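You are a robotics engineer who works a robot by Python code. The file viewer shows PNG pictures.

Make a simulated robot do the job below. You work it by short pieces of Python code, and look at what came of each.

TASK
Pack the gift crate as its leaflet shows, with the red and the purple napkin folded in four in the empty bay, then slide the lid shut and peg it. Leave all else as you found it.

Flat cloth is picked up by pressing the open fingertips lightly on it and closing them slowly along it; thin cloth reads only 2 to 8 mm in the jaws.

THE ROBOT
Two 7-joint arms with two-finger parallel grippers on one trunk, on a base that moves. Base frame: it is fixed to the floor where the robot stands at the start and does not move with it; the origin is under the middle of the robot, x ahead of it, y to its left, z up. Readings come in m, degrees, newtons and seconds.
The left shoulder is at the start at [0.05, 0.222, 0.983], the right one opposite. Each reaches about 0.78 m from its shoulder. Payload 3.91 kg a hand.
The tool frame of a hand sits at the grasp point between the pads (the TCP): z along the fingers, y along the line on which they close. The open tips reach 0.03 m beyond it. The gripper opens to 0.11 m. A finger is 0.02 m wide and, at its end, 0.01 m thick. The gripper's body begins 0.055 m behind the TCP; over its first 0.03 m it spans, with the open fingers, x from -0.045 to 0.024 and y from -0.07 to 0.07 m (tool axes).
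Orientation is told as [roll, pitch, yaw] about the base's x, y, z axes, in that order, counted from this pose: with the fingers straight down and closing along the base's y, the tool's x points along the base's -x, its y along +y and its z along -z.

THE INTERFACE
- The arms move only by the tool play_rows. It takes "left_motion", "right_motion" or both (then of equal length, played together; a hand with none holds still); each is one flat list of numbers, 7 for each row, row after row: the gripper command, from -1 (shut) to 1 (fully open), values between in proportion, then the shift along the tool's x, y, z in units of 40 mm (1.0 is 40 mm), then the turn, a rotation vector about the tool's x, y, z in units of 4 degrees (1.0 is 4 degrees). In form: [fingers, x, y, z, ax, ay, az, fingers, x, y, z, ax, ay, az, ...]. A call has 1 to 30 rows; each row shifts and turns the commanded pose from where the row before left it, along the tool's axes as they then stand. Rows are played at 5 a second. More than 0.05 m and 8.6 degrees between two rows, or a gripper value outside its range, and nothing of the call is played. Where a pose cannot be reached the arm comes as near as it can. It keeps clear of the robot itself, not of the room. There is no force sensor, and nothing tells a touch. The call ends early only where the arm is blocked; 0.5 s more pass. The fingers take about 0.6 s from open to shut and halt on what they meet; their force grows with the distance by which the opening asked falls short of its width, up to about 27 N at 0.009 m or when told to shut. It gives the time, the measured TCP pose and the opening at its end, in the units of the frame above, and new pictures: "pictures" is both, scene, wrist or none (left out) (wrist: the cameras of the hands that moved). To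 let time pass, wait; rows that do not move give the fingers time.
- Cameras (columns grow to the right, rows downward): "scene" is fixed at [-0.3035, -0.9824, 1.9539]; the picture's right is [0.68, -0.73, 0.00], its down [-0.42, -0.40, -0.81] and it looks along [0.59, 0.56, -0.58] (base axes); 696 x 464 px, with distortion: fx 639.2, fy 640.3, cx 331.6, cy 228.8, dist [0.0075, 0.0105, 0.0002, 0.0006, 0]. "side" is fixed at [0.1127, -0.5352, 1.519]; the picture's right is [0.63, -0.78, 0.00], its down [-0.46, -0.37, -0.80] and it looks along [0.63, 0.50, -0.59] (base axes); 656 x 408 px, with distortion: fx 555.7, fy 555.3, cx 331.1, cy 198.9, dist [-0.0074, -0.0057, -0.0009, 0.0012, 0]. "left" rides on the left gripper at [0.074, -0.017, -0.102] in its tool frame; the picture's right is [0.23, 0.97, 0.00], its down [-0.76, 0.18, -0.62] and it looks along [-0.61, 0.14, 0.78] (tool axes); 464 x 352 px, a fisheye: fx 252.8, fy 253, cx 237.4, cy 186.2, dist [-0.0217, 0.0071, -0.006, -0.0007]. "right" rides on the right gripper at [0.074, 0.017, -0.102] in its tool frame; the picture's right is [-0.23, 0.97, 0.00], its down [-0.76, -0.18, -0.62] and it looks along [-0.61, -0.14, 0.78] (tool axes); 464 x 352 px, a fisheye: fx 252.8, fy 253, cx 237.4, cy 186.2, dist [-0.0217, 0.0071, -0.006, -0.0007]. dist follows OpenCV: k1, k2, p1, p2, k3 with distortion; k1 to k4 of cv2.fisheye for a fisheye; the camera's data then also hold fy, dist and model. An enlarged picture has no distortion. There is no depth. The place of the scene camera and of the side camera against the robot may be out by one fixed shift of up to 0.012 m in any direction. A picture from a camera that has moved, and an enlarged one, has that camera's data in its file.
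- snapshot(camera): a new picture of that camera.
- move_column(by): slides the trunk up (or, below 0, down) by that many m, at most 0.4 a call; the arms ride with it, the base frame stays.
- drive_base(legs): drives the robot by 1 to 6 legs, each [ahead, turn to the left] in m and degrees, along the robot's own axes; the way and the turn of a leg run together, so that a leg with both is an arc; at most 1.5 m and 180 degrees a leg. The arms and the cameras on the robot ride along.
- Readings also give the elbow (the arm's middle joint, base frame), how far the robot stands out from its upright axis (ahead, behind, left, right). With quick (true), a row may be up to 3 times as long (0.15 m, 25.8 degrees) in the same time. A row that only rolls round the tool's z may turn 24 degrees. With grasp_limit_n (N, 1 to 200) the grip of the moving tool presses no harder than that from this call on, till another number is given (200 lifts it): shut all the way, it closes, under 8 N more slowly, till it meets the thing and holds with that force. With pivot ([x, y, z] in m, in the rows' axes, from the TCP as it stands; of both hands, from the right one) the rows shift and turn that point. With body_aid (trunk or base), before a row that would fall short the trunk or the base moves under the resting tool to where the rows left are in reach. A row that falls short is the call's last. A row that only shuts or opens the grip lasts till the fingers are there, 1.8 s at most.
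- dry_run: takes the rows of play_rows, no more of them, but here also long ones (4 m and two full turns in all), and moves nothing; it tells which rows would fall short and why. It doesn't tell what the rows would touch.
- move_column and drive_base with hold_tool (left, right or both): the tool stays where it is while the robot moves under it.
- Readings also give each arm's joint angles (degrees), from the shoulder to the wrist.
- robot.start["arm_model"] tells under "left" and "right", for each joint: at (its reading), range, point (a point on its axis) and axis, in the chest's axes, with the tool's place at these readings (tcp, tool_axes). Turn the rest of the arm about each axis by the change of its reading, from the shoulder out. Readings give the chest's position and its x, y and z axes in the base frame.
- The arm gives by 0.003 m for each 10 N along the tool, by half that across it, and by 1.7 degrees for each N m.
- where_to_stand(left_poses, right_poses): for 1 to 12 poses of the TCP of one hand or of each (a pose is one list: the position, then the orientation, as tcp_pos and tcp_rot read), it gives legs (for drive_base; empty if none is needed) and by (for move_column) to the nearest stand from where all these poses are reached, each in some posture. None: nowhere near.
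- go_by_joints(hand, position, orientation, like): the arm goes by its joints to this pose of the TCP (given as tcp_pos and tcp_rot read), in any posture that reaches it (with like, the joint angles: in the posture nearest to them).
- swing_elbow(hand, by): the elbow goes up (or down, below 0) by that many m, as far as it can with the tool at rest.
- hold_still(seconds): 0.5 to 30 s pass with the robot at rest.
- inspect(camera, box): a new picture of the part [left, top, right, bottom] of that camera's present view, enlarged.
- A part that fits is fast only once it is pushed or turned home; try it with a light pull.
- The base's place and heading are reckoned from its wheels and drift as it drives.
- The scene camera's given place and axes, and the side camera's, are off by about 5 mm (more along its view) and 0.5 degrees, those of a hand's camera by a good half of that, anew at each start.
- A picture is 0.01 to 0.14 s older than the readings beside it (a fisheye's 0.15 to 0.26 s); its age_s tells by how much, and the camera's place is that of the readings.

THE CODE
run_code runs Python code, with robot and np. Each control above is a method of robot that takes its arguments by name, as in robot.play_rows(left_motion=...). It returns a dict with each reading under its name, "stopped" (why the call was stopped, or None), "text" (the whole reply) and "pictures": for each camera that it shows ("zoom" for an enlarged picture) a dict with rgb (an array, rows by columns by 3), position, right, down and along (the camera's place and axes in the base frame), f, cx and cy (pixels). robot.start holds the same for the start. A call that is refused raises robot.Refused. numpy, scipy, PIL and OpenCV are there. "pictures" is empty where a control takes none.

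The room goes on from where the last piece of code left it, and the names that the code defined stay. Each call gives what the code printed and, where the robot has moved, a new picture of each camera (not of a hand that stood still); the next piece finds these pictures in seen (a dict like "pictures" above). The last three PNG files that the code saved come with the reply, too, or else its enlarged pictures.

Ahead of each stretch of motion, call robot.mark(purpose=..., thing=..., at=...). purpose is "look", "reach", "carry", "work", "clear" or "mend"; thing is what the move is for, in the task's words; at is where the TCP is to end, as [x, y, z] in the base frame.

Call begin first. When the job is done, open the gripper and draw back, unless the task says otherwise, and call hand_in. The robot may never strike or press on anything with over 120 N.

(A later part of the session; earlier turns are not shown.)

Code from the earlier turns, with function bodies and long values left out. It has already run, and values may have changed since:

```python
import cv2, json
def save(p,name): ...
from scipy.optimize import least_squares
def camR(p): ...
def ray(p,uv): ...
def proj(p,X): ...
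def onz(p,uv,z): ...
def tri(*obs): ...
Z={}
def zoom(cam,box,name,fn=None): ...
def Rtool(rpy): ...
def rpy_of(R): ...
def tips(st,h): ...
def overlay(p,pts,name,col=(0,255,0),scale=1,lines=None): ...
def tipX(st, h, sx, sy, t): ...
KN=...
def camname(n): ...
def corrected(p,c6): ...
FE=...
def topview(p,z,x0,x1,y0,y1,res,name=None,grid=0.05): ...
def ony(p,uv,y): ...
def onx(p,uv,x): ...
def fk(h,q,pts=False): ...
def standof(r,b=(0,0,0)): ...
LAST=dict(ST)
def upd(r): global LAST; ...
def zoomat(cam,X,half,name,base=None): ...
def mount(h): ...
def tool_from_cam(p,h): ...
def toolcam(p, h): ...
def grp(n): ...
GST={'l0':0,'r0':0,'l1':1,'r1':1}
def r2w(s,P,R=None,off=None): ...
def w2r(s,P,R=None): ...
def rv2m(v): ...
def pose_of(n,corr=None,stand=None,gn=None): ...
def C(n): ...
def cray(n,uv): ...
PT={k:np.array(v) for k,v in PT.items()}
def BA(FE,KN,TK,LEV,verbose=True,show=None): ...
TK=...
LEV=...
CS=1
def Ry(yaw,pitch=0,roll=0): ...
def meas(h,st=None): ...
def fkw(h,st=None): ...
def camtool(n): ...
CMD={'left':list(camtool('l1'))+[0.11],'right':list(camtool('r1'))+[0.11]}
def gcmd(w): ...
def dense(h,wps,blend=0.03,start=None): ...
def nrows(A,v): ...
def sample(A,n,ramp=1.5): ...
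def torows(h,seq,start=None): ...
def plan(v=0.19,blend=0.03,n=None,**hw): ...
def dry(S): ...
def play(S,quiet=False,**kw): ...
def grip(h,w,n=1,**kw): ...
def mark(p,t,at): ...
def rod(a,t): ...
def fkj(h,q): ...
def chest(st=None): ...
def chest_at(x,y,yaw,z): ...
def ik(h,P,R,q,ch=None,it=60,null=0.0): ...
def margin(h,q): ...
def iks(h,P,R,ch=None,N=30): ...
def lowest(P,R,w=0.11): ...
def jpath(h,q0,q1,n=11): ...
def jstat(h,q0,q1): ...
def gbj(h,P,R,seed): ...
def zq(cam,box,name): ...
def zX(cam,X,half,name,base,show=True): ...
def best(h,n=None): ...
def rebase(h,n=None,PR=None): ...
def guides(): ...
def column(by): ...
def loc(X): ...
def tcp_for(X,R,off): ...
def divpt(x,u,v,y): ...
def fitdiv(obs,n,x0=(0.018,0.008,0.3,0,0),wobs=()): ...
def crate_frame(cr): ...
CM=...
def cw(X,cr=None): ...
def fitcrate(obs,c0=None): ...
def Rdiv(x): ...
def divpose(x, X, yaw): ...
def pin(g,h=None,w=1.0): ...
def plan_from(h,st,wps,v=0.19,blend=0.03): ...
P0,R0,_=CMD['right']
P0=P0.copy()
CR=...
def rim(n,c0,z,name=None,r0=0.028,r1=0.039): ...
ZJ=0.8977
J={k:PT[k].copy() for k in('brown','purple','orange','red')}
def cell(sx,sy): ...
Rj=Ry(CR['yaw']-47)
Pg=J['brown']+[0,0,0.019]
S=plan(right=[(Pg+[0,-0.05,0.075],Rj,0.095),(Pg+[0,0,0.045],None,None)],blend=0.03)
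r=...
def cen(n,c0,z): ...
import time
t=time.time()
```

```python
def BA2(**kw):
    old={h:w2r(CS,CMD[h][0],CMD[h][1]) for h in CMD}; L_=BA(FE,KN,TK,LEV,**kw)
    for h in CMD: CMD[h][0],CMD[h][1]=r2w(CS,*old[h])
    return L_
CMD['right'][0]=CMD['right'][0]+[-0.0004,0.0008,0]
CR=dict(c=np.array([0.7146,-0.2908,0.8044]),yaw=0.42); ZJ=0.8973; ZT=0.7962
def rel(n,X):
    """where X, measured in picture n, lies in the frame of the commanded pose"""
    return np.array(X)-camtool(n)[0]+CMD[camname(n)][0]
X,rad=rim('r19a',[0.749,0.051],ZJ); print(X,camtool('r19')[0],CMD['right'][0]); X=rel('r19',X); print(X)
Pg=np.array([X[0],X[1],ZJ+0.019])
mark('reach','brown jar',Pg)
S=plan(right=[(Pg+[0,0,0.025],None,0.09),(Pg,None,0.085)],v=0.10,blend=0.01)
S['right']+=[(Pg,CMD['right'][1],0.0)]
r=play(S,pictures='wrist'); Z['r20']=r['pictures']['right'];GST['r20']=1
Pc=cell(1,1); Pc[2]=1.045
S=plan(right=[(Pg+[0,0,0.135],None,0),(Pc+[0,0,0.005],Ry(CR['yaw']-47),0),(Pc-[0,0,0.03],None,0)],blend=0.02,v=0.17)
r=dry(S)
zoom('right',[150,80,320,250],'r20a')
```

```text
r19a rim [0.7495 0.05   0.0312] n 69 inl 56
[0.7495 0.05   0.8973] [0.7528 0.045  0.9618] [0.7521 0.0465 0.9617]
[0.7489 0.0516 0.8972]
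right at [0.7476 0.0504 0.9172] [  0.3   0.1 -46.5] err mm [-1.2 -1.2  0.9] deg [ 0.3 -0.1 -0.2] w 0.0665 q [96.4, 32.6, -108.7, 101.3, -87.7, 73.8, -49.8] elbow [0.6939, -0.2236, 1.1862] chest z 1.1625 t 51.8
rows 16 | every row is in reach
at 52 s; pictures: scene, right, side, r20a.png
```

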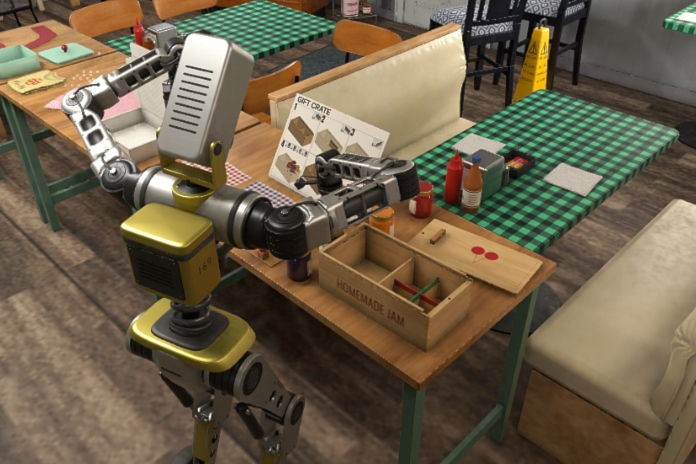

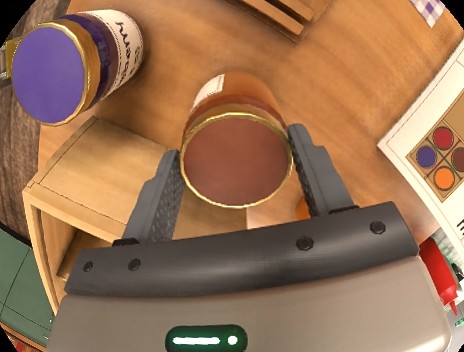

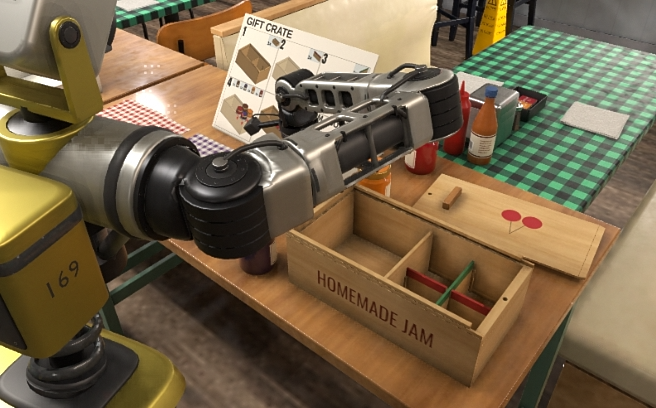

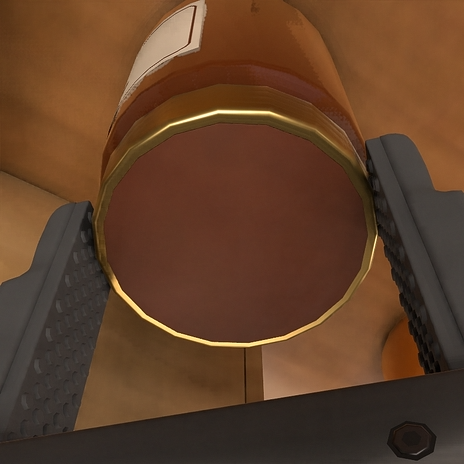

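```python
def inhand(n,zt=0.019,h='right'):
    p=toolcam(Z[n],h); global C
    oldC=C; C=lambda _: p
    try: X,rad=rim(n,[0,0],zt)
    finally: C=oldC
    return X,rad
for zt in(0.017,0.019,0.021): inhand('r20a',zt)
Pc=cell(1,1); Pc[2]=1.045
S=plan(right=[(Pg+[0,0,0.145],None,0),(Pc+[0,0,0.016],Ry(CR['yaw']-47),0),(Pc,None,0)],blend=0.02,v=0.17)
r=dry(S)
if 'every row' in r['text']:
    mark('carry','brown jar',Pc*[1,1,0]+[0,0,0.925])
    r=play(S,pictures='wrist'); Z['r21']=r['pictures']['right'];GST['r21']=1; pin('r21',w=0.5)
    zq('right',[150,80,320,250],'r21a'); inhand('r21a')
    zX('right',cw(CM['cross']),38,'r21b','r21'); zoom('right',[160,0,340,130],'r21c')
```

```text
r20a rim [-0.0021  0.0002  0.031 ] n 67 inl 56
r20a rim [-0.0033 -0.0001  0.0316] n 68 inl 58
r20a rim [-0.0046 -0.0004  0.0321] n 64 inl 56
rows 16 | every row is in reach
right at [ 0.755  -0.2504  1.0445] [  0.2   0.2 -46.5] err mm [-1.3 -0.4 -0.5] deg [ 0.3 -0.   0. ] w 0.0665 q [112.3, 84.8, -99.7, 110.6, -83.5, 100.9, -91.1] elbow [0.529, -0.4287, 1.176] chest z 1.1624 t 55.4
pin r21 [ 1.   0.6 -0.5]
r21a rim [-0.0034 -0.0001  0.0315] n 55 inl 48
at 55 s; pictures: scene, right, side, r21b.png, r21c.png
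```

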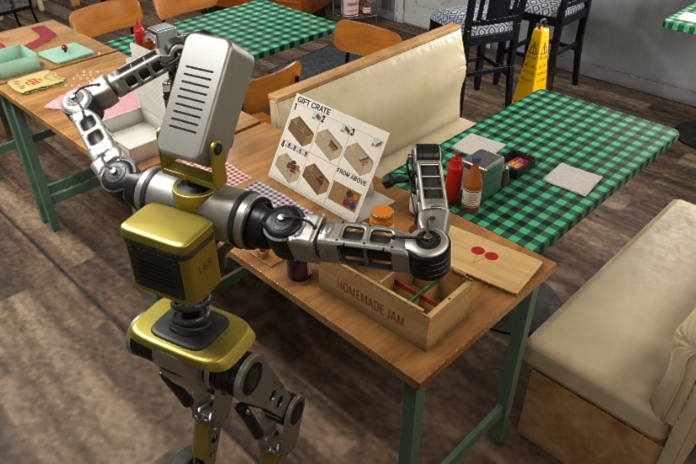

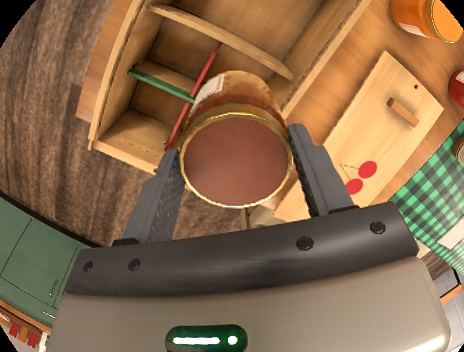

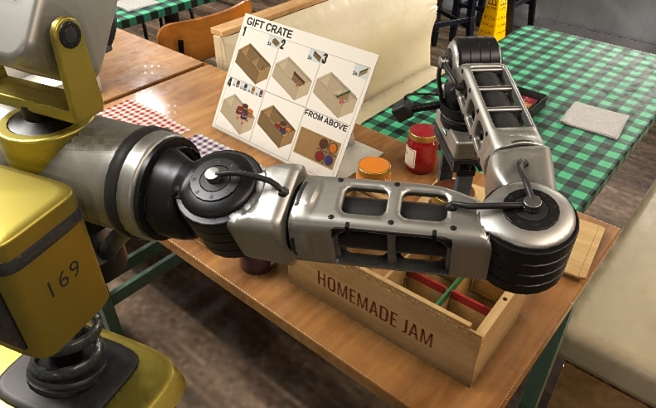

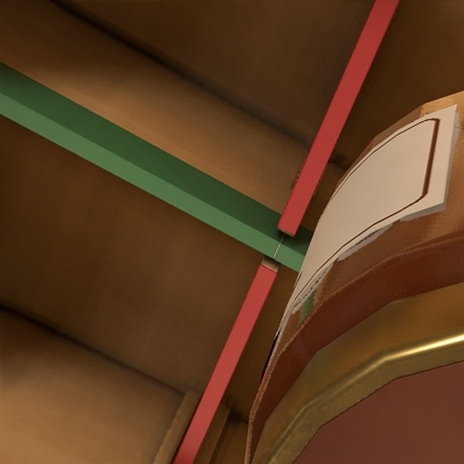

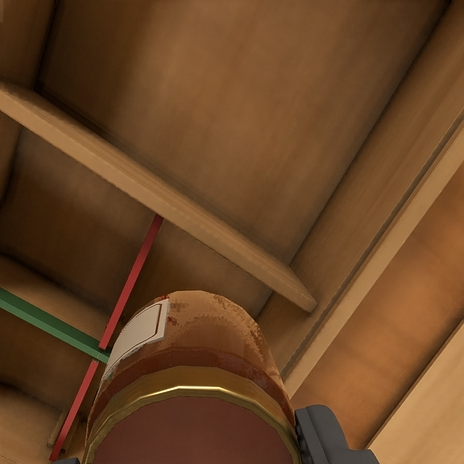

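```python
def crel(n,obs):
    X=np.mean([onz(C(nm),uv,cw(CM[k])[2])-crate_frame(CR)@CM[k] for k,nm,uv in obs],0); X=rel(n,X); X[2]=CR['c'][2]; print('crate centre',X,'was',CR['c']); return dict(c=X,yaw=CR['yaw'])
CRl=crel('r21',[('cross','r21b',(277,249))])
print(onz(C('r21c'),(313,309),0.898)-crate_frame(CR)@CM['midF'])
offj=np.array([-0.0022,0,0])
def jartcp(sx,sy,R,z,cr):
    P=cw([sx*0.0418,sy*0.0402,0],cr)-R@offj; P[2]=z; return P
CRm=dict(c=(CRl['c']*2+CR['c'])/3,yaw=CR['yaw'])
Rj=CMD['right'][1]
S=plan(right=[(jartcp(1,1,Rj,1.04,CRm),None,0),(jartcp(1,1,Rj,0.953,CRm),None,0)],blend=0.003,v=0.09)
r=play(S,pictures='wrist'); Z['r22']=r['pictures']['right'];GST['r22']=1; pin('r22',w=0.5)
zq('right',[150,80,320,250],'r22a'); inhand('r22a',0.0175)
zoom('right',[255,70,345,160],'r22b'); zoom('right',[120,40,240,160],'r22c')
```

```text
crate centre [ 0.7187 -0.286   0.8044] was [ 0.7146 -0.2908  0.8044]
[ 0.7157 -0.2894  0.8039]
right at [ 0.7557 -0.2456  0.9531] [  0.2   0.1 -46.5] err mm [-1.6 -0.   0.1] deg [ 0.2 -0.1  0. ] w 0.0665 q [100.8, 85.0, -105.3, 111.9, -90.7, 85.3, -90.5] elbow [0.5317, -0.4279, 1.1682] chest z 1.1624 t 57.3
pin r22 [ 0.7 -0.3  0.2]
r22a rim [-0.0024  0.      0.0311] n 53 inl 45
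at 57 s; pictures: scene, right, side, r22b.png, r22c.png
```

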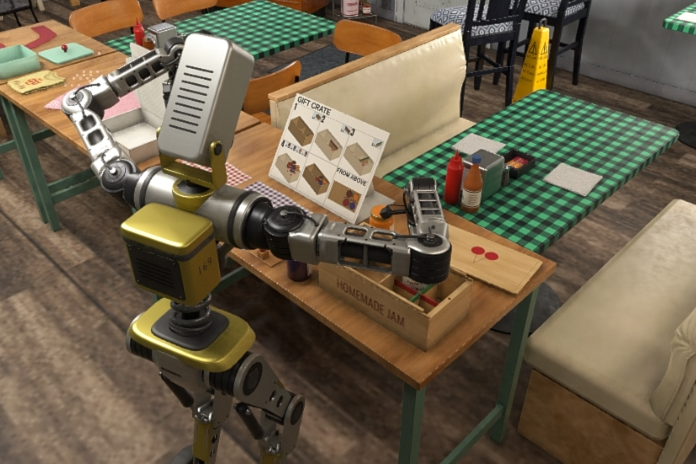

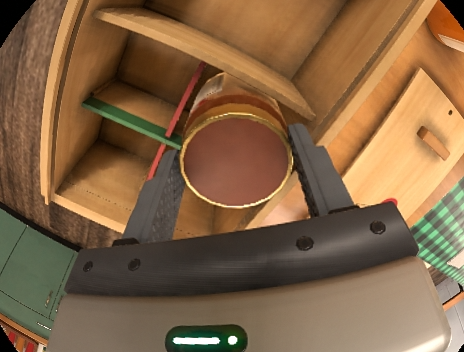

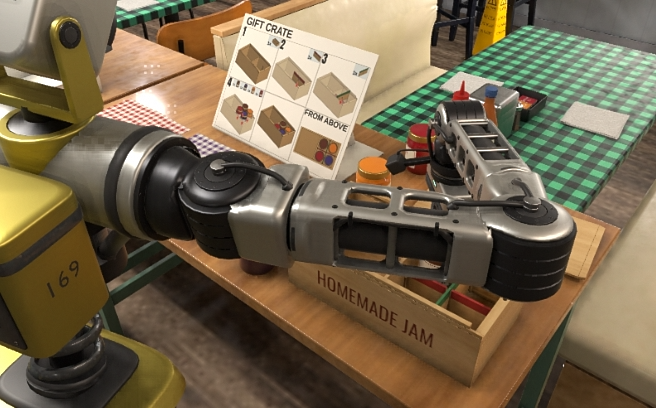

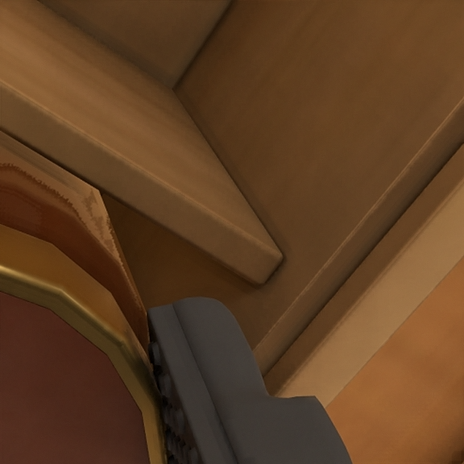

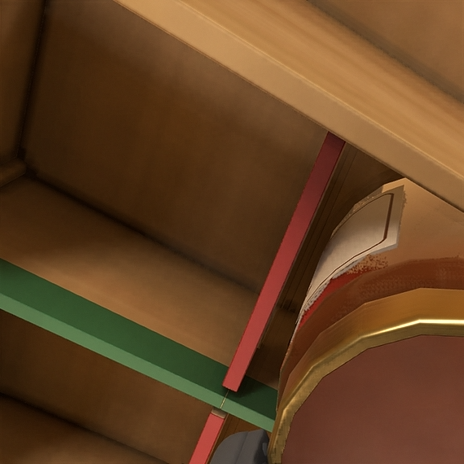

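```python
P,R=camtool('r22')
def fingers(P,R,w): return np.array([P+R@np.array([sx*0.01,sy*(w/2+0.009),0.03]) for sy in(-1,1) for sx in(-1,1)])
print('fingers',fingers(P,R,0.0665)[:,:2]); print('jar',(P+R@offj)[:2])
c=C('r22b'); print('midwall in edge',onz(c,(0,128),.898),onz(c,(263,287),.898),'out',onz(c,(283,257),.898))
print('far lip inner top edge',onz(c,(300,372),.9185),onz(c,(463,180),.9185),'groove floor edge',onz(c,(253,350),.908),onz(c,(463,98),.908))
print('cross',onz(C('r22c'),(222,402),.8764))
```

```text
fingers [[ 0.7329 -0.2814]
 [ 0.7191 -0.2669]
 [ 0.7942 -0.2233]
 [ 0.7804 -0.2088]]
jar [ 0.7581 -0.2468]
midwall in edge [ 0.7503 -0.21    0.898 ] [ 0.7983 -0.2095  0.898 ] out [ 0.7978 -0.2043  0.898 ]
far lip inner top edge [ 0.8011 -0.2125  0.9185] [ 0.8005 -0.1817  0.9185] groove floor edge [ 0.7987 -0.2159  0.908 ] [ 0.7986 -0.1745  0.908 ]
cross [ 0.715  -0.2879  0.8764]
at 57 s; pictures: none, as the robot has not moved
```

```python
P0=CMD['right'][0].copy(); d=np.array([-0.0003,-0.002,0]); Rn=Ry(CR['yaw']-50)
Pe=P0+d; Pe[2]=0.9222
S=plan(right=[(P0+d-[0,0,0.003],Rn,0),(Pe,None,0)],blend=0.002,v=0.05)
r=play(S,pictures='wrist'); Z['r23']=r['pictures']['right'];GST['r23']=1; pin('r23',w=0.5)
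zq('right',[150,80,320,250],'r23a'); inhand('r23a',0.0175)
zoom('right',[255,90,345,180],'r23b')
```

```text
right at [ 0.7564 -0.2468  0.9248] [  0.9   0.1 -49.8] err mm [-0.6  0.8  2.6] deg [ 0.7 -0.6 -0.3] w 0.0665 q [96.9, 84.9, -107.0, 111.3, -93.1, 79.6, -87.3] elbow [0.5317, -0.429, 1.1621] chest z 1.1625 t 58.8
pin r23 [-0.1 -1.1 -1.6]
r23a rim [-0.0031  0.      0.0306] n 42 inl 36
at 59 s; pictures: scene, right, side, r23b.png
```

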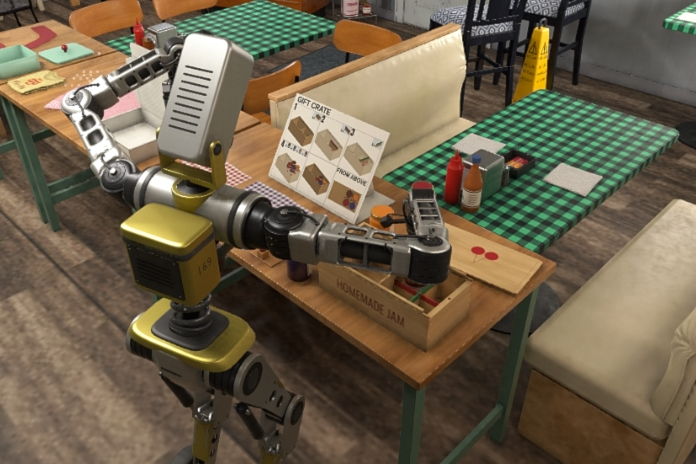

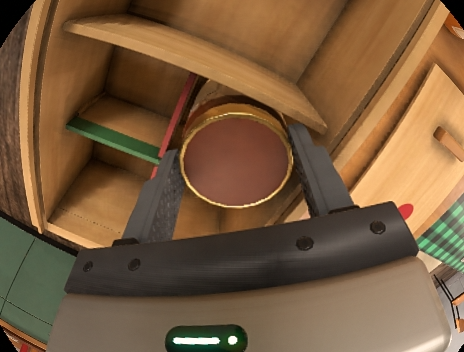

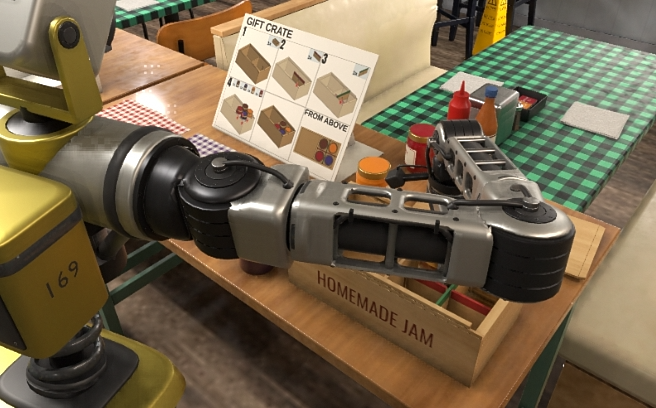

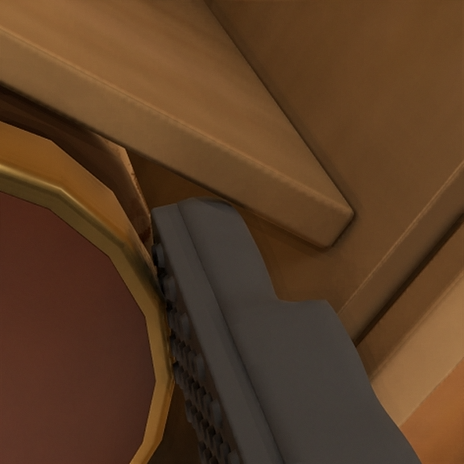

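```python
def release_jar(s,up=0.001,w=0.074):
    """s: +1 if the outer finger is the tool's +y one"""
    P0,R0,_=CMD['right']; P1=P0-s*0.0022*R0[:,1]+[0,0,up]
    return [(P1,R0,w),(P1,R0,w)]
J['purple']=PT['purple'].copy()
Pg=J['purple']+[0,0,0.021]
rows=release_jar(1,0.0015); P1=rows[-1][0]
S2=plan_from('right',rows[-1],[(P1+[0,0,0.075],None,None),(Pg+[0.02,-0.06,0.075],Ry(CR['yaw']-47),0.095),(Pg+[0,0,0.04],None,None)],blend=0.022)
r=dry({'right':rows+S2})
if 'every row' in r['text']:
    mark('clear','brown jar',P1+[0,0,0.075]); r=play({'right':rows},pictures='wrist'); Z['r24']=r['pictures']['right'];GST['r24']=1
    zoom('right',[150,80,320,250],'r24a'); inhand('r24a',0.019)
```

```text
rows 15 | every row is in reach
right at [ 0.7556 -0.2489  0.9235] [  0.2  -0.1 -49.8] err mm [ 0.3  0.1 -0.2] deg [ 0.1 -0.2 -0.3] w 0.0744 q [97.0, 85.0, -106.9, 111.5, -93.2, 80.2, -87.2] elbow [0.5293, -0.431, 1.1624] chest z 1.1624 t 59.5
r24a rim [-0.0035  0.0033  0.0306] n 55 inl 48
at 60 s; pictures: scene, right, side, r24a.png
```

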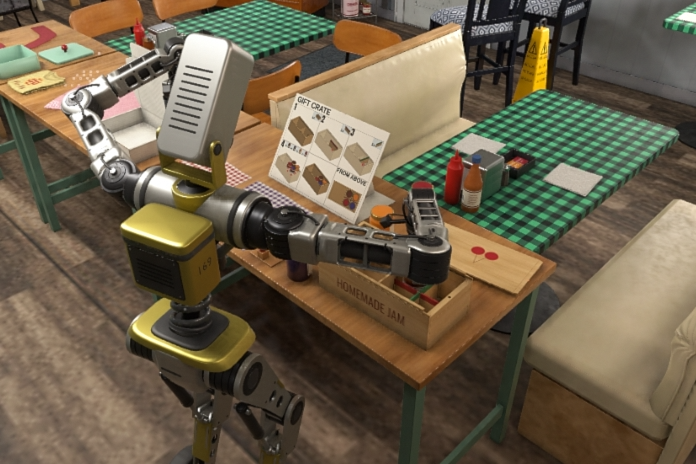

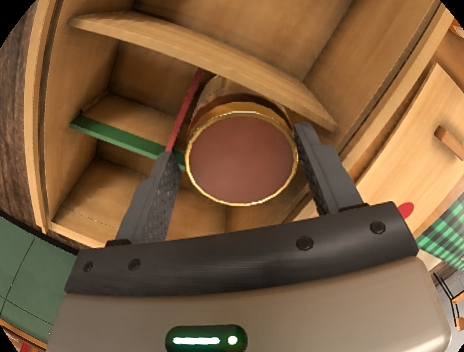

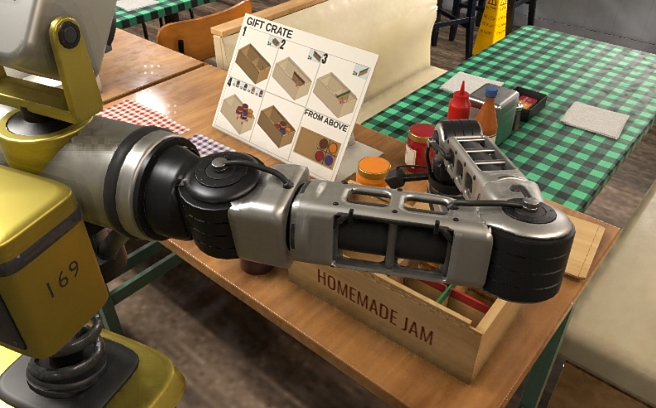

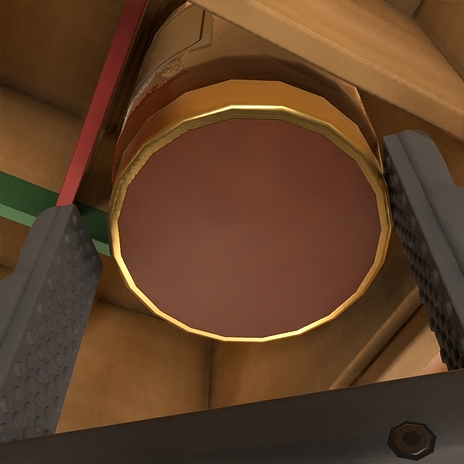

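```python
mark('reach','purple jar',Pg)
r=play({'right':S2},pictures='wrist'); Z['r25']=r['pictures']['right'];GST['r25']=1; pin('r25',w=0.5)
zX('right',J['purple'],70,'r25a','r25'); X,rad=rim('r25a',J['purple'],ZJ,'r25a'); print(rel('r25',X))
```

```text
right at [0.6208 0.0543 0.9605] [  0.2   0.1 -46.7] err mm [-0.5  1.6  2. ] deg [ 0.2 -0.1 -0.2] w 0.0954 q [97.5, 32.7, -100.0, 126.7, -88.6, 81.4, -23.8] elbow [0.6946, -0.2243, 1.1935] chest z 1.1621 t 62.6
pin r25 [-0.  -0.5 -2.1]
r25a rim [0.6215 0.0536 0.0307] n 72 inl 72
[0.6215 0.0531 0.8952]
at 63 s; pictures: scene, right, side, r25a.png
```

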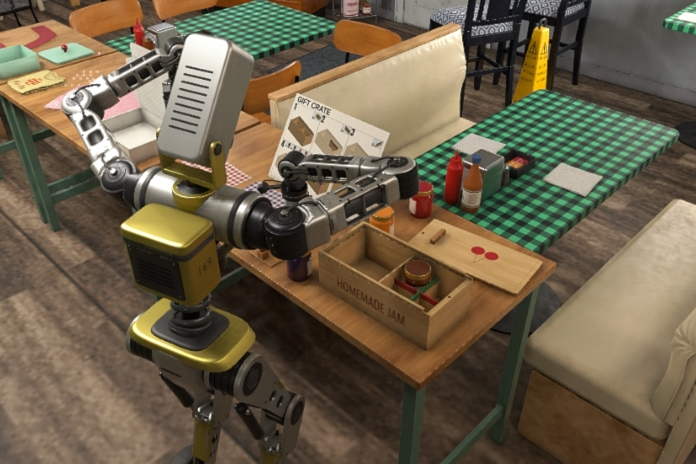

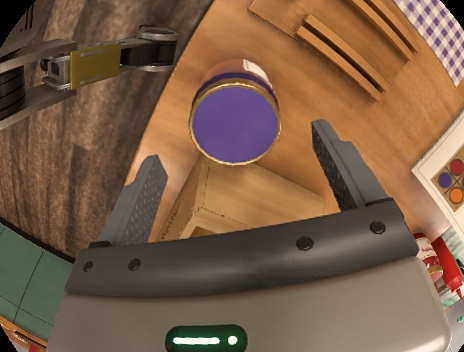

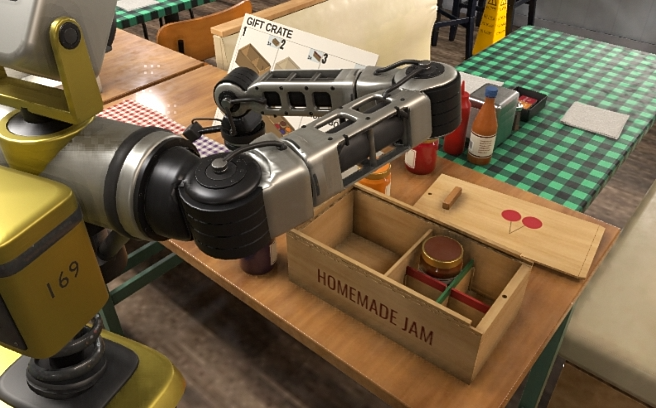

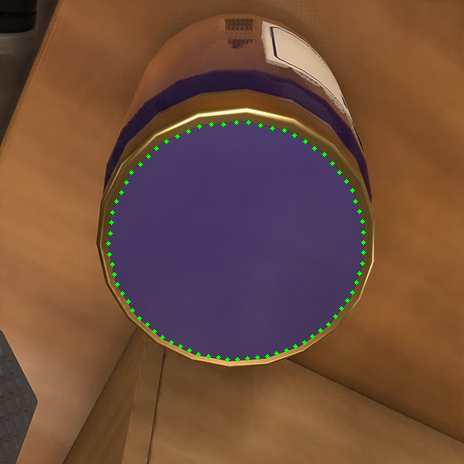

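```python
R0=CMD['right'][1]
Pg=np.array([0.6215,0.0531,ZJ+0.0215])+0.0008*R0[:,0]
mark('reach','purple jar',Pg)
S=plan(right=[(Pg+[0,0,0.02],None,0.09),(Pg,None,0.085)],v=0.10,blend=0.01)
S['right']+=[(Pg,R0,0.0)]
r=play(S,pictures='none')
Pc=cell(-1,-1); Pc[2]=1.048
S=plan(right=[(Pg+[0,0,0.145],None,0),(Pc+[0,0,0.016],Ry(CR['yaw']-47),0),(Pc,None,0)],blend=0.02,v=0.17)
r=dry(S)
if 'every row' in r['text'] and 0.064<LAST['right_grip_width']<0.07:
    mark('carry','purple jar',Pc*[1,1,0]+[0,0,0.926])
    r=play(S,pictures='wrist'); Z['r26']=r['pictures']['right'];GST['r26']=1; pin('r26',w=0.5)
    zq('right',[150,80,320,250],'r26a'); inhand('r26a',0.021)
    zX('right',cw(CM['cross']),38,'r26b','r26'); zX('right',cw([-0.085,0.04,0.11]),45,'r26c','r26'); zX('right',cw([0.083,0.0,0.09]),45,'r26d','r26')
```

```text
right at [0.6198 0.0546 0.9213] [ -0.2   0.2 -46.7] err mm [-1.1  1.   2.5] deg [ 0.   0.3 -0.2] w 0.0667 q [92.6, 31.5, -103.9, 125.3, -95.3, 78.5, -23.2] elbow [0.6995, -0.2163, 1.1708] chest z 1.1621 t 64.7
rows 18 | every row is in reach
right at [ 0.6751 -0.3315  1.0457] [  0.1   0.2 -46.7] err mm [ 2.2  0.1 -2.3] deg [ 0.2  0.1 -0.2] w 0.0667 q [105.5, 106.3, -87.2, 120.0, -84.7, 107.4, -102.7] elbow [0.4253, -0.4549, 1.1472] chest z 1.1645 t 68.8
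pin r26 [-0.9  0.5  1.6]
r26a rim [-0.0035 -0.0002  0.0307] n 56 inl 56
at 69 s; pictures: scene, right, side, r26b.png, r26c.png, r26d.png
```

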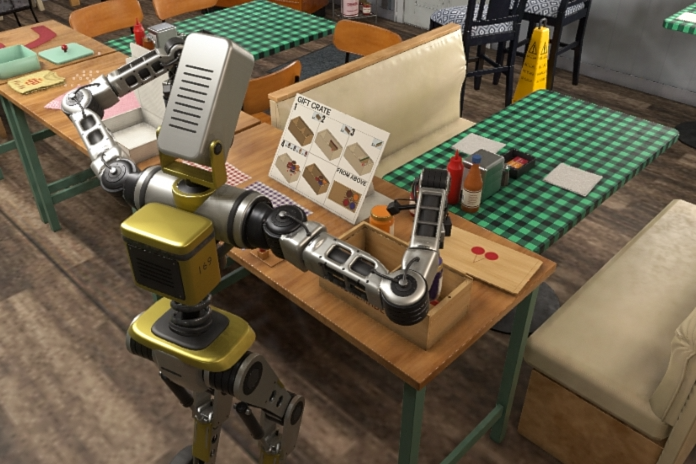

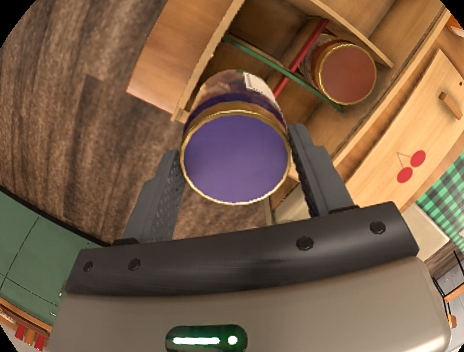

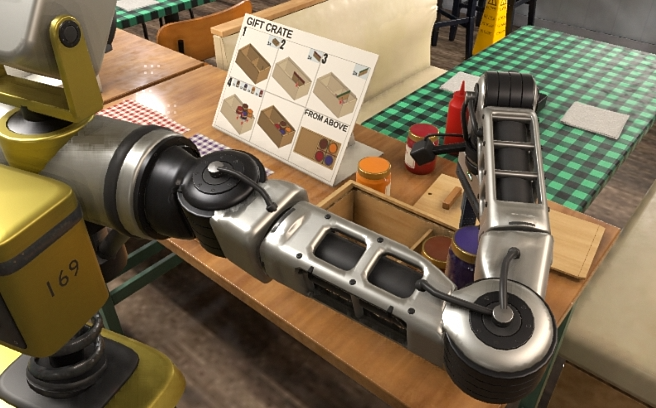

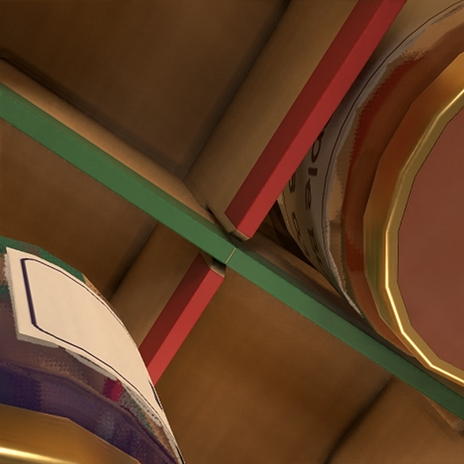

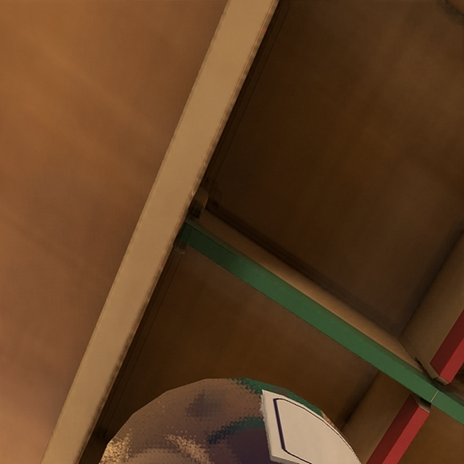

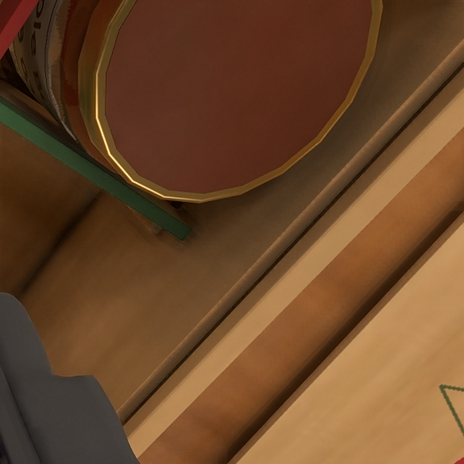

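```python
c=C('r26c'); a,b=onz(c,(279,0),.9185),onz(c,(82,463),.9185); print('near lip',a,b,np.degrees(np.arctan2(-(a-b)[0],(a-b)[1])))
g1,g2=onz(c,(185,232),.8764),onz(C('r26d'),(183,236),.8764); print('green',g1,g2,np.degrees(np.arctan2((g2-g1)[1],(g2-g1)[0])))
CR['yaw']=float(np.mean([np.degrees(np.arctan2(-(a-b)[0],(a-b)[1])),np.degrees(np.arctan2((g2-g1)[1],(g2-g1)[0]))]))
CRl=crel('r26',[('cross','r26b',(230,256))]); print(CR['yaw'], onz(C('r26b'),(230,256),.8764))
```

```text
near lip [ 0.6338 -0.2425  0.9185] [ 0.6358 -0.3423  0.9185] 1.1519998570076677
green [ 0.6355 -0.2889  0.8764] [ 0.7989 -0.2877  0.8764] 0.41156925932492533
crate centre [ 0.7163 -0.2875  0.8044] was [ 0.7146 -0.2908  0.8044]
0.7817845581662966 [ 0.7172 -0.288   0.8764]
at 69 s; pictures: none, as the robot has not moved
```

```python
CR=dict(c=np.array([0.7165,-0.2878,0.8044]),yaw=0.85)
offj=np.array([-0.0028,0,0]); Rj=Ry(CR['yaw']-41)
S=plan(right=[(jartcp(-1,-1,Rj,1.043,CR),Rj,0),(jartcp(-1,-1,Rj,0.955,CR),None,0)],blend=0.003,v=0.10)
r=play(S,pictures='wrist'); Z['r27']=r['pictures']['right'];GST['r27']=1; pin('r27',w=0.5)
zq('right',[150,80,320,250],'r27a'); inhand('r27a',0.020)
zoom('right',[110,60,230,190],'r27b'); zX('right',cw(CM['cross']),38,'r27c','r27')
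```

```text
right at [ 0.6736 -0.328   0.9546] [  0.2   0.2 -40.5] err mm [ 0.4 -1.2 -0.4] deg [ 0.3  0.  -0.4] w 0.0667 q [97.8, 108.8, -99.8, 122.4, -93.1, 89.2, -109.6] elbow [0.4083, -0.4561, 1.1507] chest z 1.1626 t 71.0
pin r27 [-0.3 -0.3  1.2]
r27a rim [-0.0029 -0.0001  0.0304] n 60 inl 60
at 71 s; pictures: scene, right, side, r27b.png, r27c.png
```

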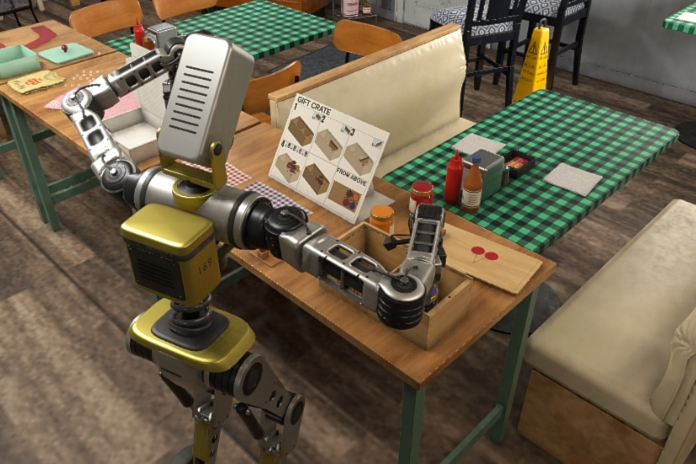

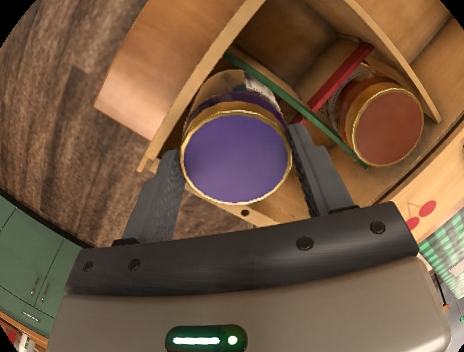

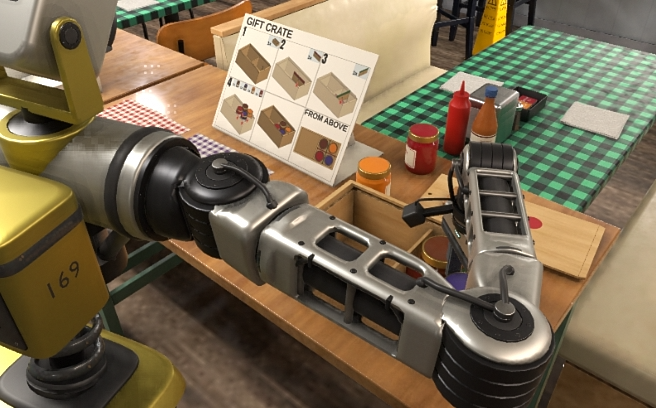

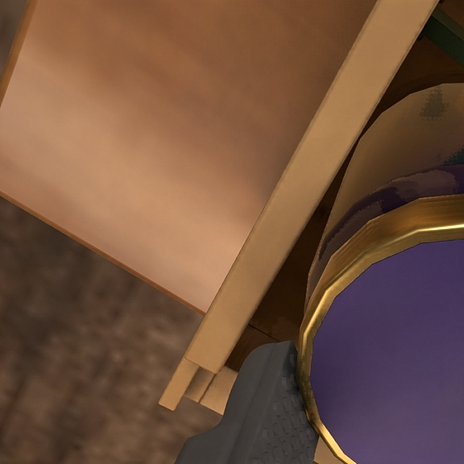

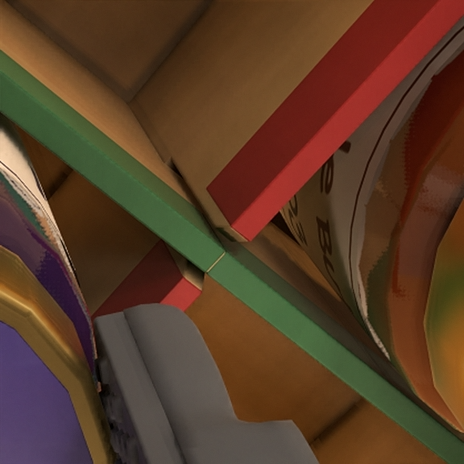

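```python
P,R=camtool('r27'); F=fingers(P,R,0.0667); print('fingers',F[:,:2]); print('jar',(P+R@offj)[:2])
c=C('r27b'); lip=onz(c,(216,373),.9185); ew=onz(c,(238,372),.908); print('lip end',lip,onz(c,(440,0),.9185),'endwall in',ew,'cross',onz(C('r27c'),(216,262),.8764))
cx=F[:2,0].min()-lip[0]; cy=F[:2,1].min()-ew[1]; print('room',cx,cy)
if min(cx,cy)>0.001:
    P0=CMD['right'][0].copy(); d=np.array([np.clip(0.0035-cx,0,0.002),np.clip(0.003-cy,0,0.002),0]); Pe=P0+d; Pe[2]=0.9245
    S=plan(right=[(P0+d-[0,0,0.003],None,0),(Pe,None,0)],blend=0.002,v=0.05)
    r=play(S,pictures='wrist'); Z['r28']=r['pictures']['right'];GST['r28']=1
    zoom('right',[150,80,320,250],'r28a'); inhand('r28a',0.020)
```

```text
fingers [[ 0.6535 -0.3652]
 [ 0.6383 -0.3522]
 [ 0.7084 -0.3006]
 [ 0.6932 -0.2877]]
jar [ 0.6755 -0.3283]
lip end [ 0.6349 -0.366   0.9185] [ 0.6344 -0.2789  0.9185] endwall in [ 0.6394 -0.3704  0.908 ] cross [ 0.7175 -0.2879  0.8764]
room 0.0034377559314826556 0.00528628074355586
right at [ 0.6727 -0.3262  0.9274] [  0.2   0.1 -40.5] err mm [-0.6  0.6  2.9] deg [ 0.2 -0.1 -0.4] w 0.0667 q [94.9, 108.1, -103.5, 121.8, -95.7, 83.1, -109.3] elbow [0.4154, -0.4562, 1.1504] chest z 1.1621 t 72.2
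r28a rim [-0.0029 -0.0001  0.0304] n 55 inl 55
at 72 s; pictures: scene, right, side, r28a.png
```

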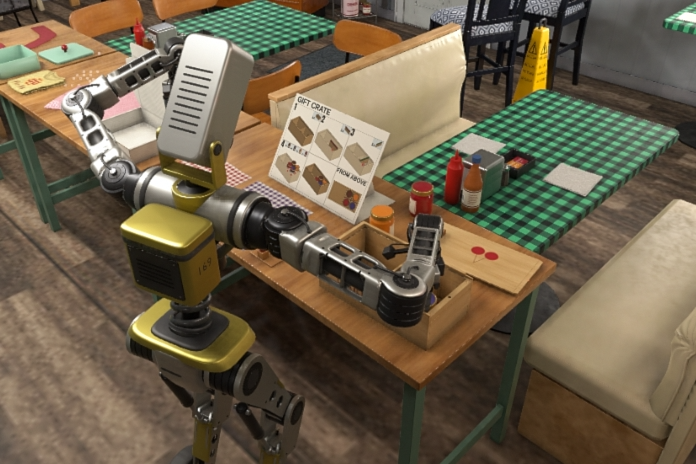

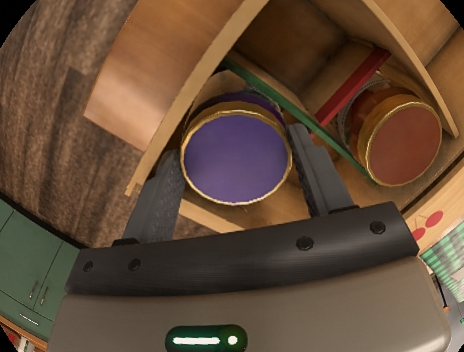

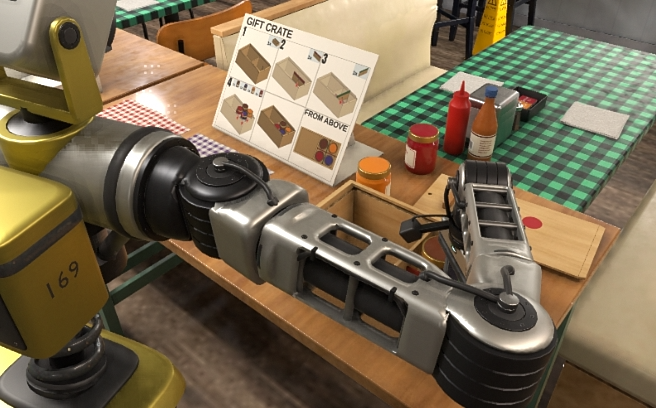

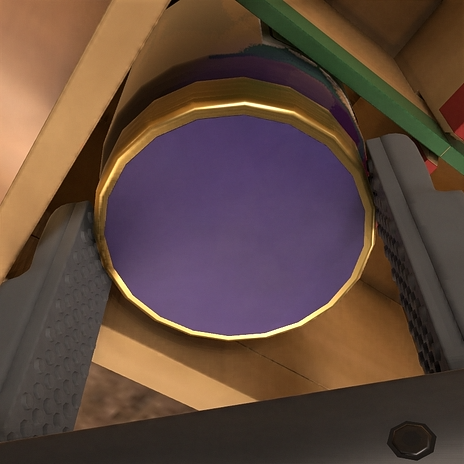

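```python
J['orange']=PT['orange'].copy()
Pg=J['orange']+[0,0,0.0225]
rows=release_jar(-1,0.0015,0.0735); P1=rows[-1][0]
S2=plan_from('right',rows[-1],[(P1+[0,0,0.075],None,None),(Pg+[-0.04,-0.05,0.07],Ry(-100),0.095),(Pg+[0,0,0.038],None,None)],blend=0.022)
r=dry({'right':rows+S2})
if 'every row' in r['text']:
    mark('clear','purple jar',P1+[0,0,0.075]); r=play({'right':rows})
    if r['right_grip_width']>0.071:
        mark('reach','orange jar',Pg)
        r=play({'right':S2},pictures='wrist'); Z['r29']=r['pictures']['right'];GST['r29']=1; pin('r29',w=0.5)
        zX('right',J['orange'],70,'r29a','r29'); X,rad=rim('r29a',J['orange'],ZJ,'r29a'); print(rel('r29',X))
```

```text
rows 17 | every row is in reach
right at [ 0.6757 -0.325   0.9257] [  0.2   0.2 -40.5] err mm [ 1.1  0.1 -0.3] deg [ 0.3  0.  -0.4] w 0.0737 q [94.9, 107.7, -103.6, 121.7, -95.7, 83.0, -109.0] elbow [0.4161, -0.4555, 1.1529] chest z 1.1619 t 72.8
right at [ 0.9086 -0.0059  0.9586] [   0.    0. -100.] err mm [0.6 0.7 0.8] deg [ 0.  0. -0.] w 0.0955 q [91.9, 29.4, -96.7, 61.6, -85.7, 85.8, -31.8] elbow [0.6997, -0.2089, 1.1666] chest z 1.1617 t 76.4
pin r29 [ 0.3 -0.6 -0.8]
r29a rim [ 0.9051 -0.0096  0.0308] n 62 inl 62
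[ 0.9054 -0.0101  0.8965]
at 76 s; pictures: scene, right, side, r29a.png
```

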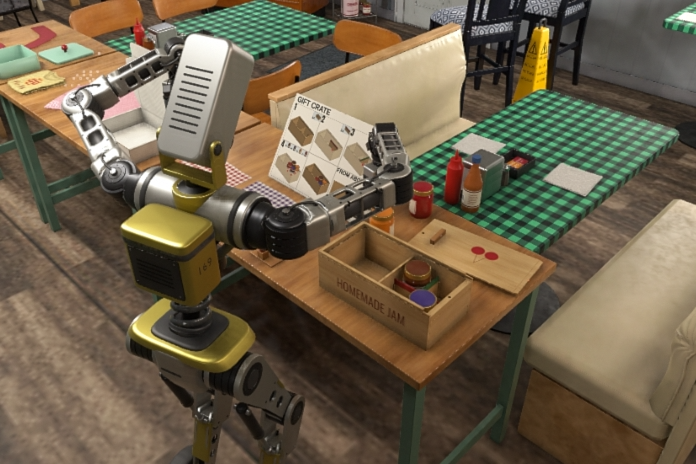

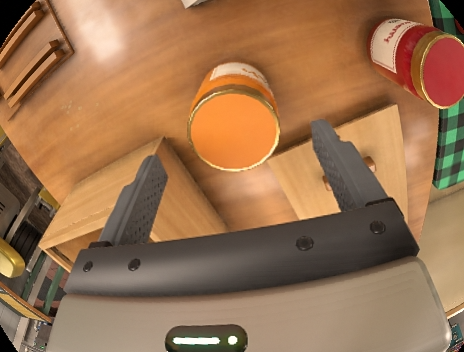

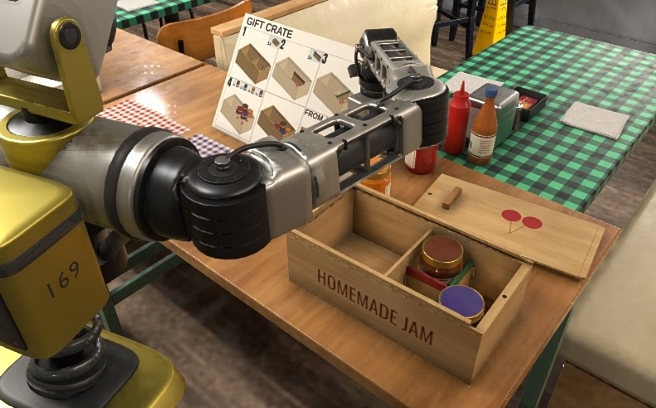

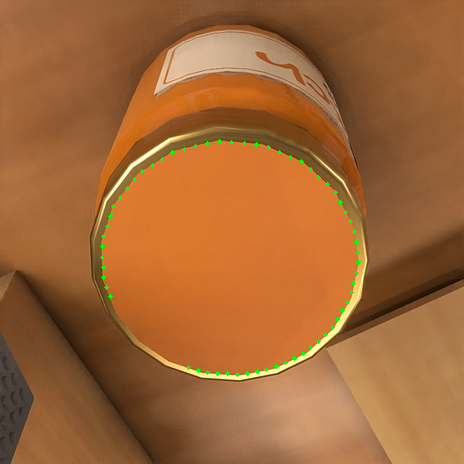

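```python
zq('right',[395,15,464,125],'r29b'); print(rim('r29b',J['red'],ZJ),rim('r29',J['red'],ZJ))
R0=CMD['right'][1]
Pg=np.array([0.9054,-0.0101,ZJ+0.0225])-0.0018*R0[:,0]
mark('reach','orange jar',Pg)
S=plan(right=[(Pg+[0,0,0.02],None,0.09),(Pg,None,0.085)],v=0.10,blend=0.01)
S['right']+=[(Pg,R0,0.0)]
r=play(S,pictures='none')
Rj=Ry(CR['yaw']-136); offj=np.zeros(3)
Pc=jartcp(1,-1,Rj,1.049,CR)
S=plan(right=[(Pg+[0,0,0.145],None,0),(Pc+[0,0,0.016],Rj,0),(Pc,None,0)],blend=0.02,v=0.17)
r=dry(S)
if 'every row' in r['text'] and 0.064<LAST['right_grip_width']<0.07:
    mark('carry','orange jar',Pc*[1,1,0]+[0,0,0.926])
    r=play(S,pictures='wrist'); Z['r30']=r['pictures']['right'];GST['r30']=1; pin('r30',w=0.5)
    zq('right',[150,80,320,250],'r30a'); inhand('r30a',0.021)
    zX('right',cw(CM['cross']),38,'r30b','r30'); zX('right',cw([0.085,0.0,0.11]),50,'r30c','r30')
```

```text
r29b rim [ 1.0962 -0.015   0.0313] n 72 inl 72
r29 rim [ 1.0952 -0.0144  0.0306] n 51 inl 50
(array([ 1.0962, -0.015 ,  0.8973]), np.float64(0.03132922780824279)) (array([ 1.0952, -0.0144,  0.8973]), np.float64(0.03056852448147393))
right at [ 0.9061 -0.0114  0.9201] [   0.    -0.1 -100. ] err mm [1.  0.5 0.3] deg [-0.1  0.  -0. ] w 0.0667 q [88.2, 30.2, -97.6, 62.2, -87.4, 81.8, -31.9] elbow [0.6992, -0.2092, 1.1502] chest z 1.162 t 78.5
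rows 17 | every row is in reach
right at [ 0.7566 -0.3267  1.0464] [  -0.4    0.3 -135. ] err mm [-2.3  0.7 -2.6] deg [0.5 0.1 0.1] w 0.0667 q [105.7, 91.9, -91.3, 103.0, -86.8, 104.0, -17.3] elbow [0.4966, -0.4404, 1.1678] chest z 1.1619 t 82.4
pin r30 [ 1.4 -0.3  0.5]
r30a rim [ 0.0025 -0.0003  0.0306] n 58 inl 58
at 82 s; pictures: scene, right, side, r30b.png, r30c.png
```

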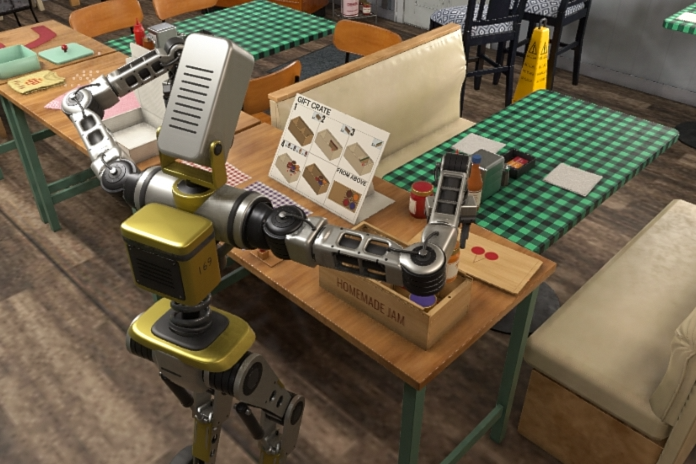

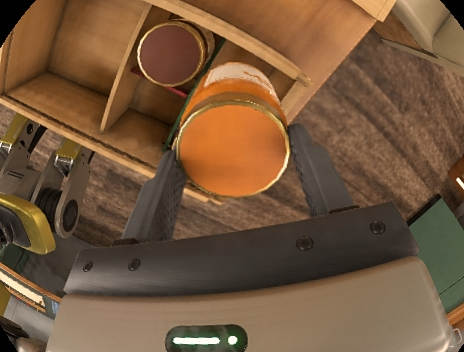

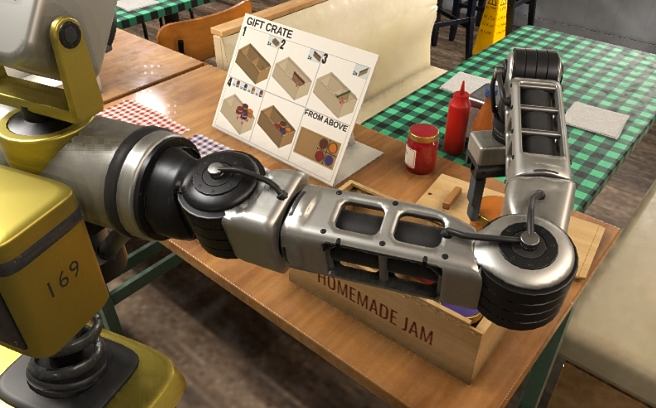

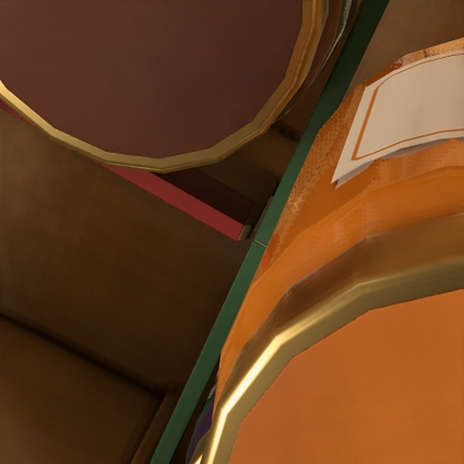

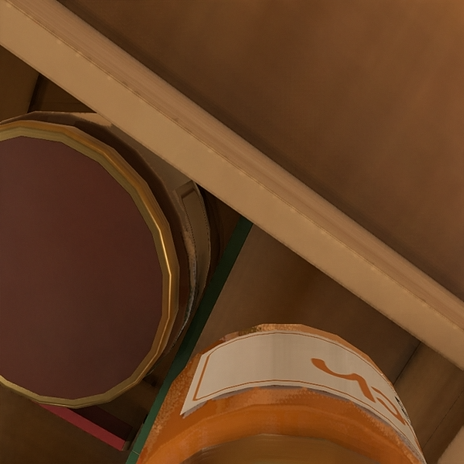

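```python
c=C('r30c'); a,b=onz(c,(0,45),.9185),onz(c,(463,372),.9185); print('far lip',a,b,np.degrees(np.arctan2(-(a-b)[0],(a-b)[1])))
CRl=crel('r30',[('cross','r30b',(259,244))]); print(onz(C('r30b'),(259,244),.8764))
CRm=dict(c=(CRl['c']+CR['c'])/2,yaw=CR['yaw'])
offj=np.array([0.0026,0,0]); Rj=Ry(CR['yaw']-132)
if np.linalg.norm(CRl['c']-CR['c'])<0.005:
    S=plan(right=[(jartcp(1,-1,Rj,1.044,CRm),Rj,0),(jartcp(1,-1,Rj,0.955,CRm),None,0)],blend=0.003,v=0.10)
    r=play(S,pictures='wrist'); Z['r31']=r['pictures']['right'];GST['r31']=1; pin('r31',w=0.5)
    zq('right',[150,80,320,250],'r31a'); inhand('r31a',0.0205)
    zoom('right',[245,50,355,170],'r31b'); zX('right',cw(CM['cross']),38,'r31c','r31')
```

```text
far lip [ 0.8029 -0.2242  0.9185] [ 0.8042 -0.356   0.9185] 0.5601882232169089
crate centre [ 0.7217 -0.288   0.8044] was [ 0.7165 -0.2878  0.8044]
[ 0.7202 -0.2876  0.8764]
at 82 s; pictures: none, as the robot has not moved
```

```python
CRm=dict(c=np.array([0.7198,-0.2878,0.8044]),yaw=0.7)
S=plan(right=[(jartcp(1,-1,Rj,1.044,CRm),Rj,0),(jartcp(1,-1,Rj,0.955,CRm),None,0)],blend=0.003,v=0.10)
r=play(S,pictures='wrist'); Z['r31']=r['pictures']['right'];GST['r31']=1; pin('r31',w=0.5)
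zq('right',[150,80,320,250],'r31a'); inhand('r31a',0.0205)
zoom('right',[245,50,355,170],'r31b'); zX('right',cw(CM['cross']),38,'r31c','r31')
```

```text
right at [ 0.7599 -0.3295  0.9552] [  -0.4    0.5 -131. ] err mm [-0.5 -0.1  0.2] deg [ 0.6 -0.   0.1] w 0.0667 q [95.3, 93.0, -98.4, 103.6, -90.6, 86.9, -22.1] elbow [0.4902, -0.4404, 1.1599] chest z 1.1619 t 84.5
pin r31 [ 0.7 -0.3 -0. ]
r31a rim [ 0.0028 -0.0002  0.0305] n 59 inl 59
at 85 s; pictures: scene, right, side, r31b.png, r31c.png
```

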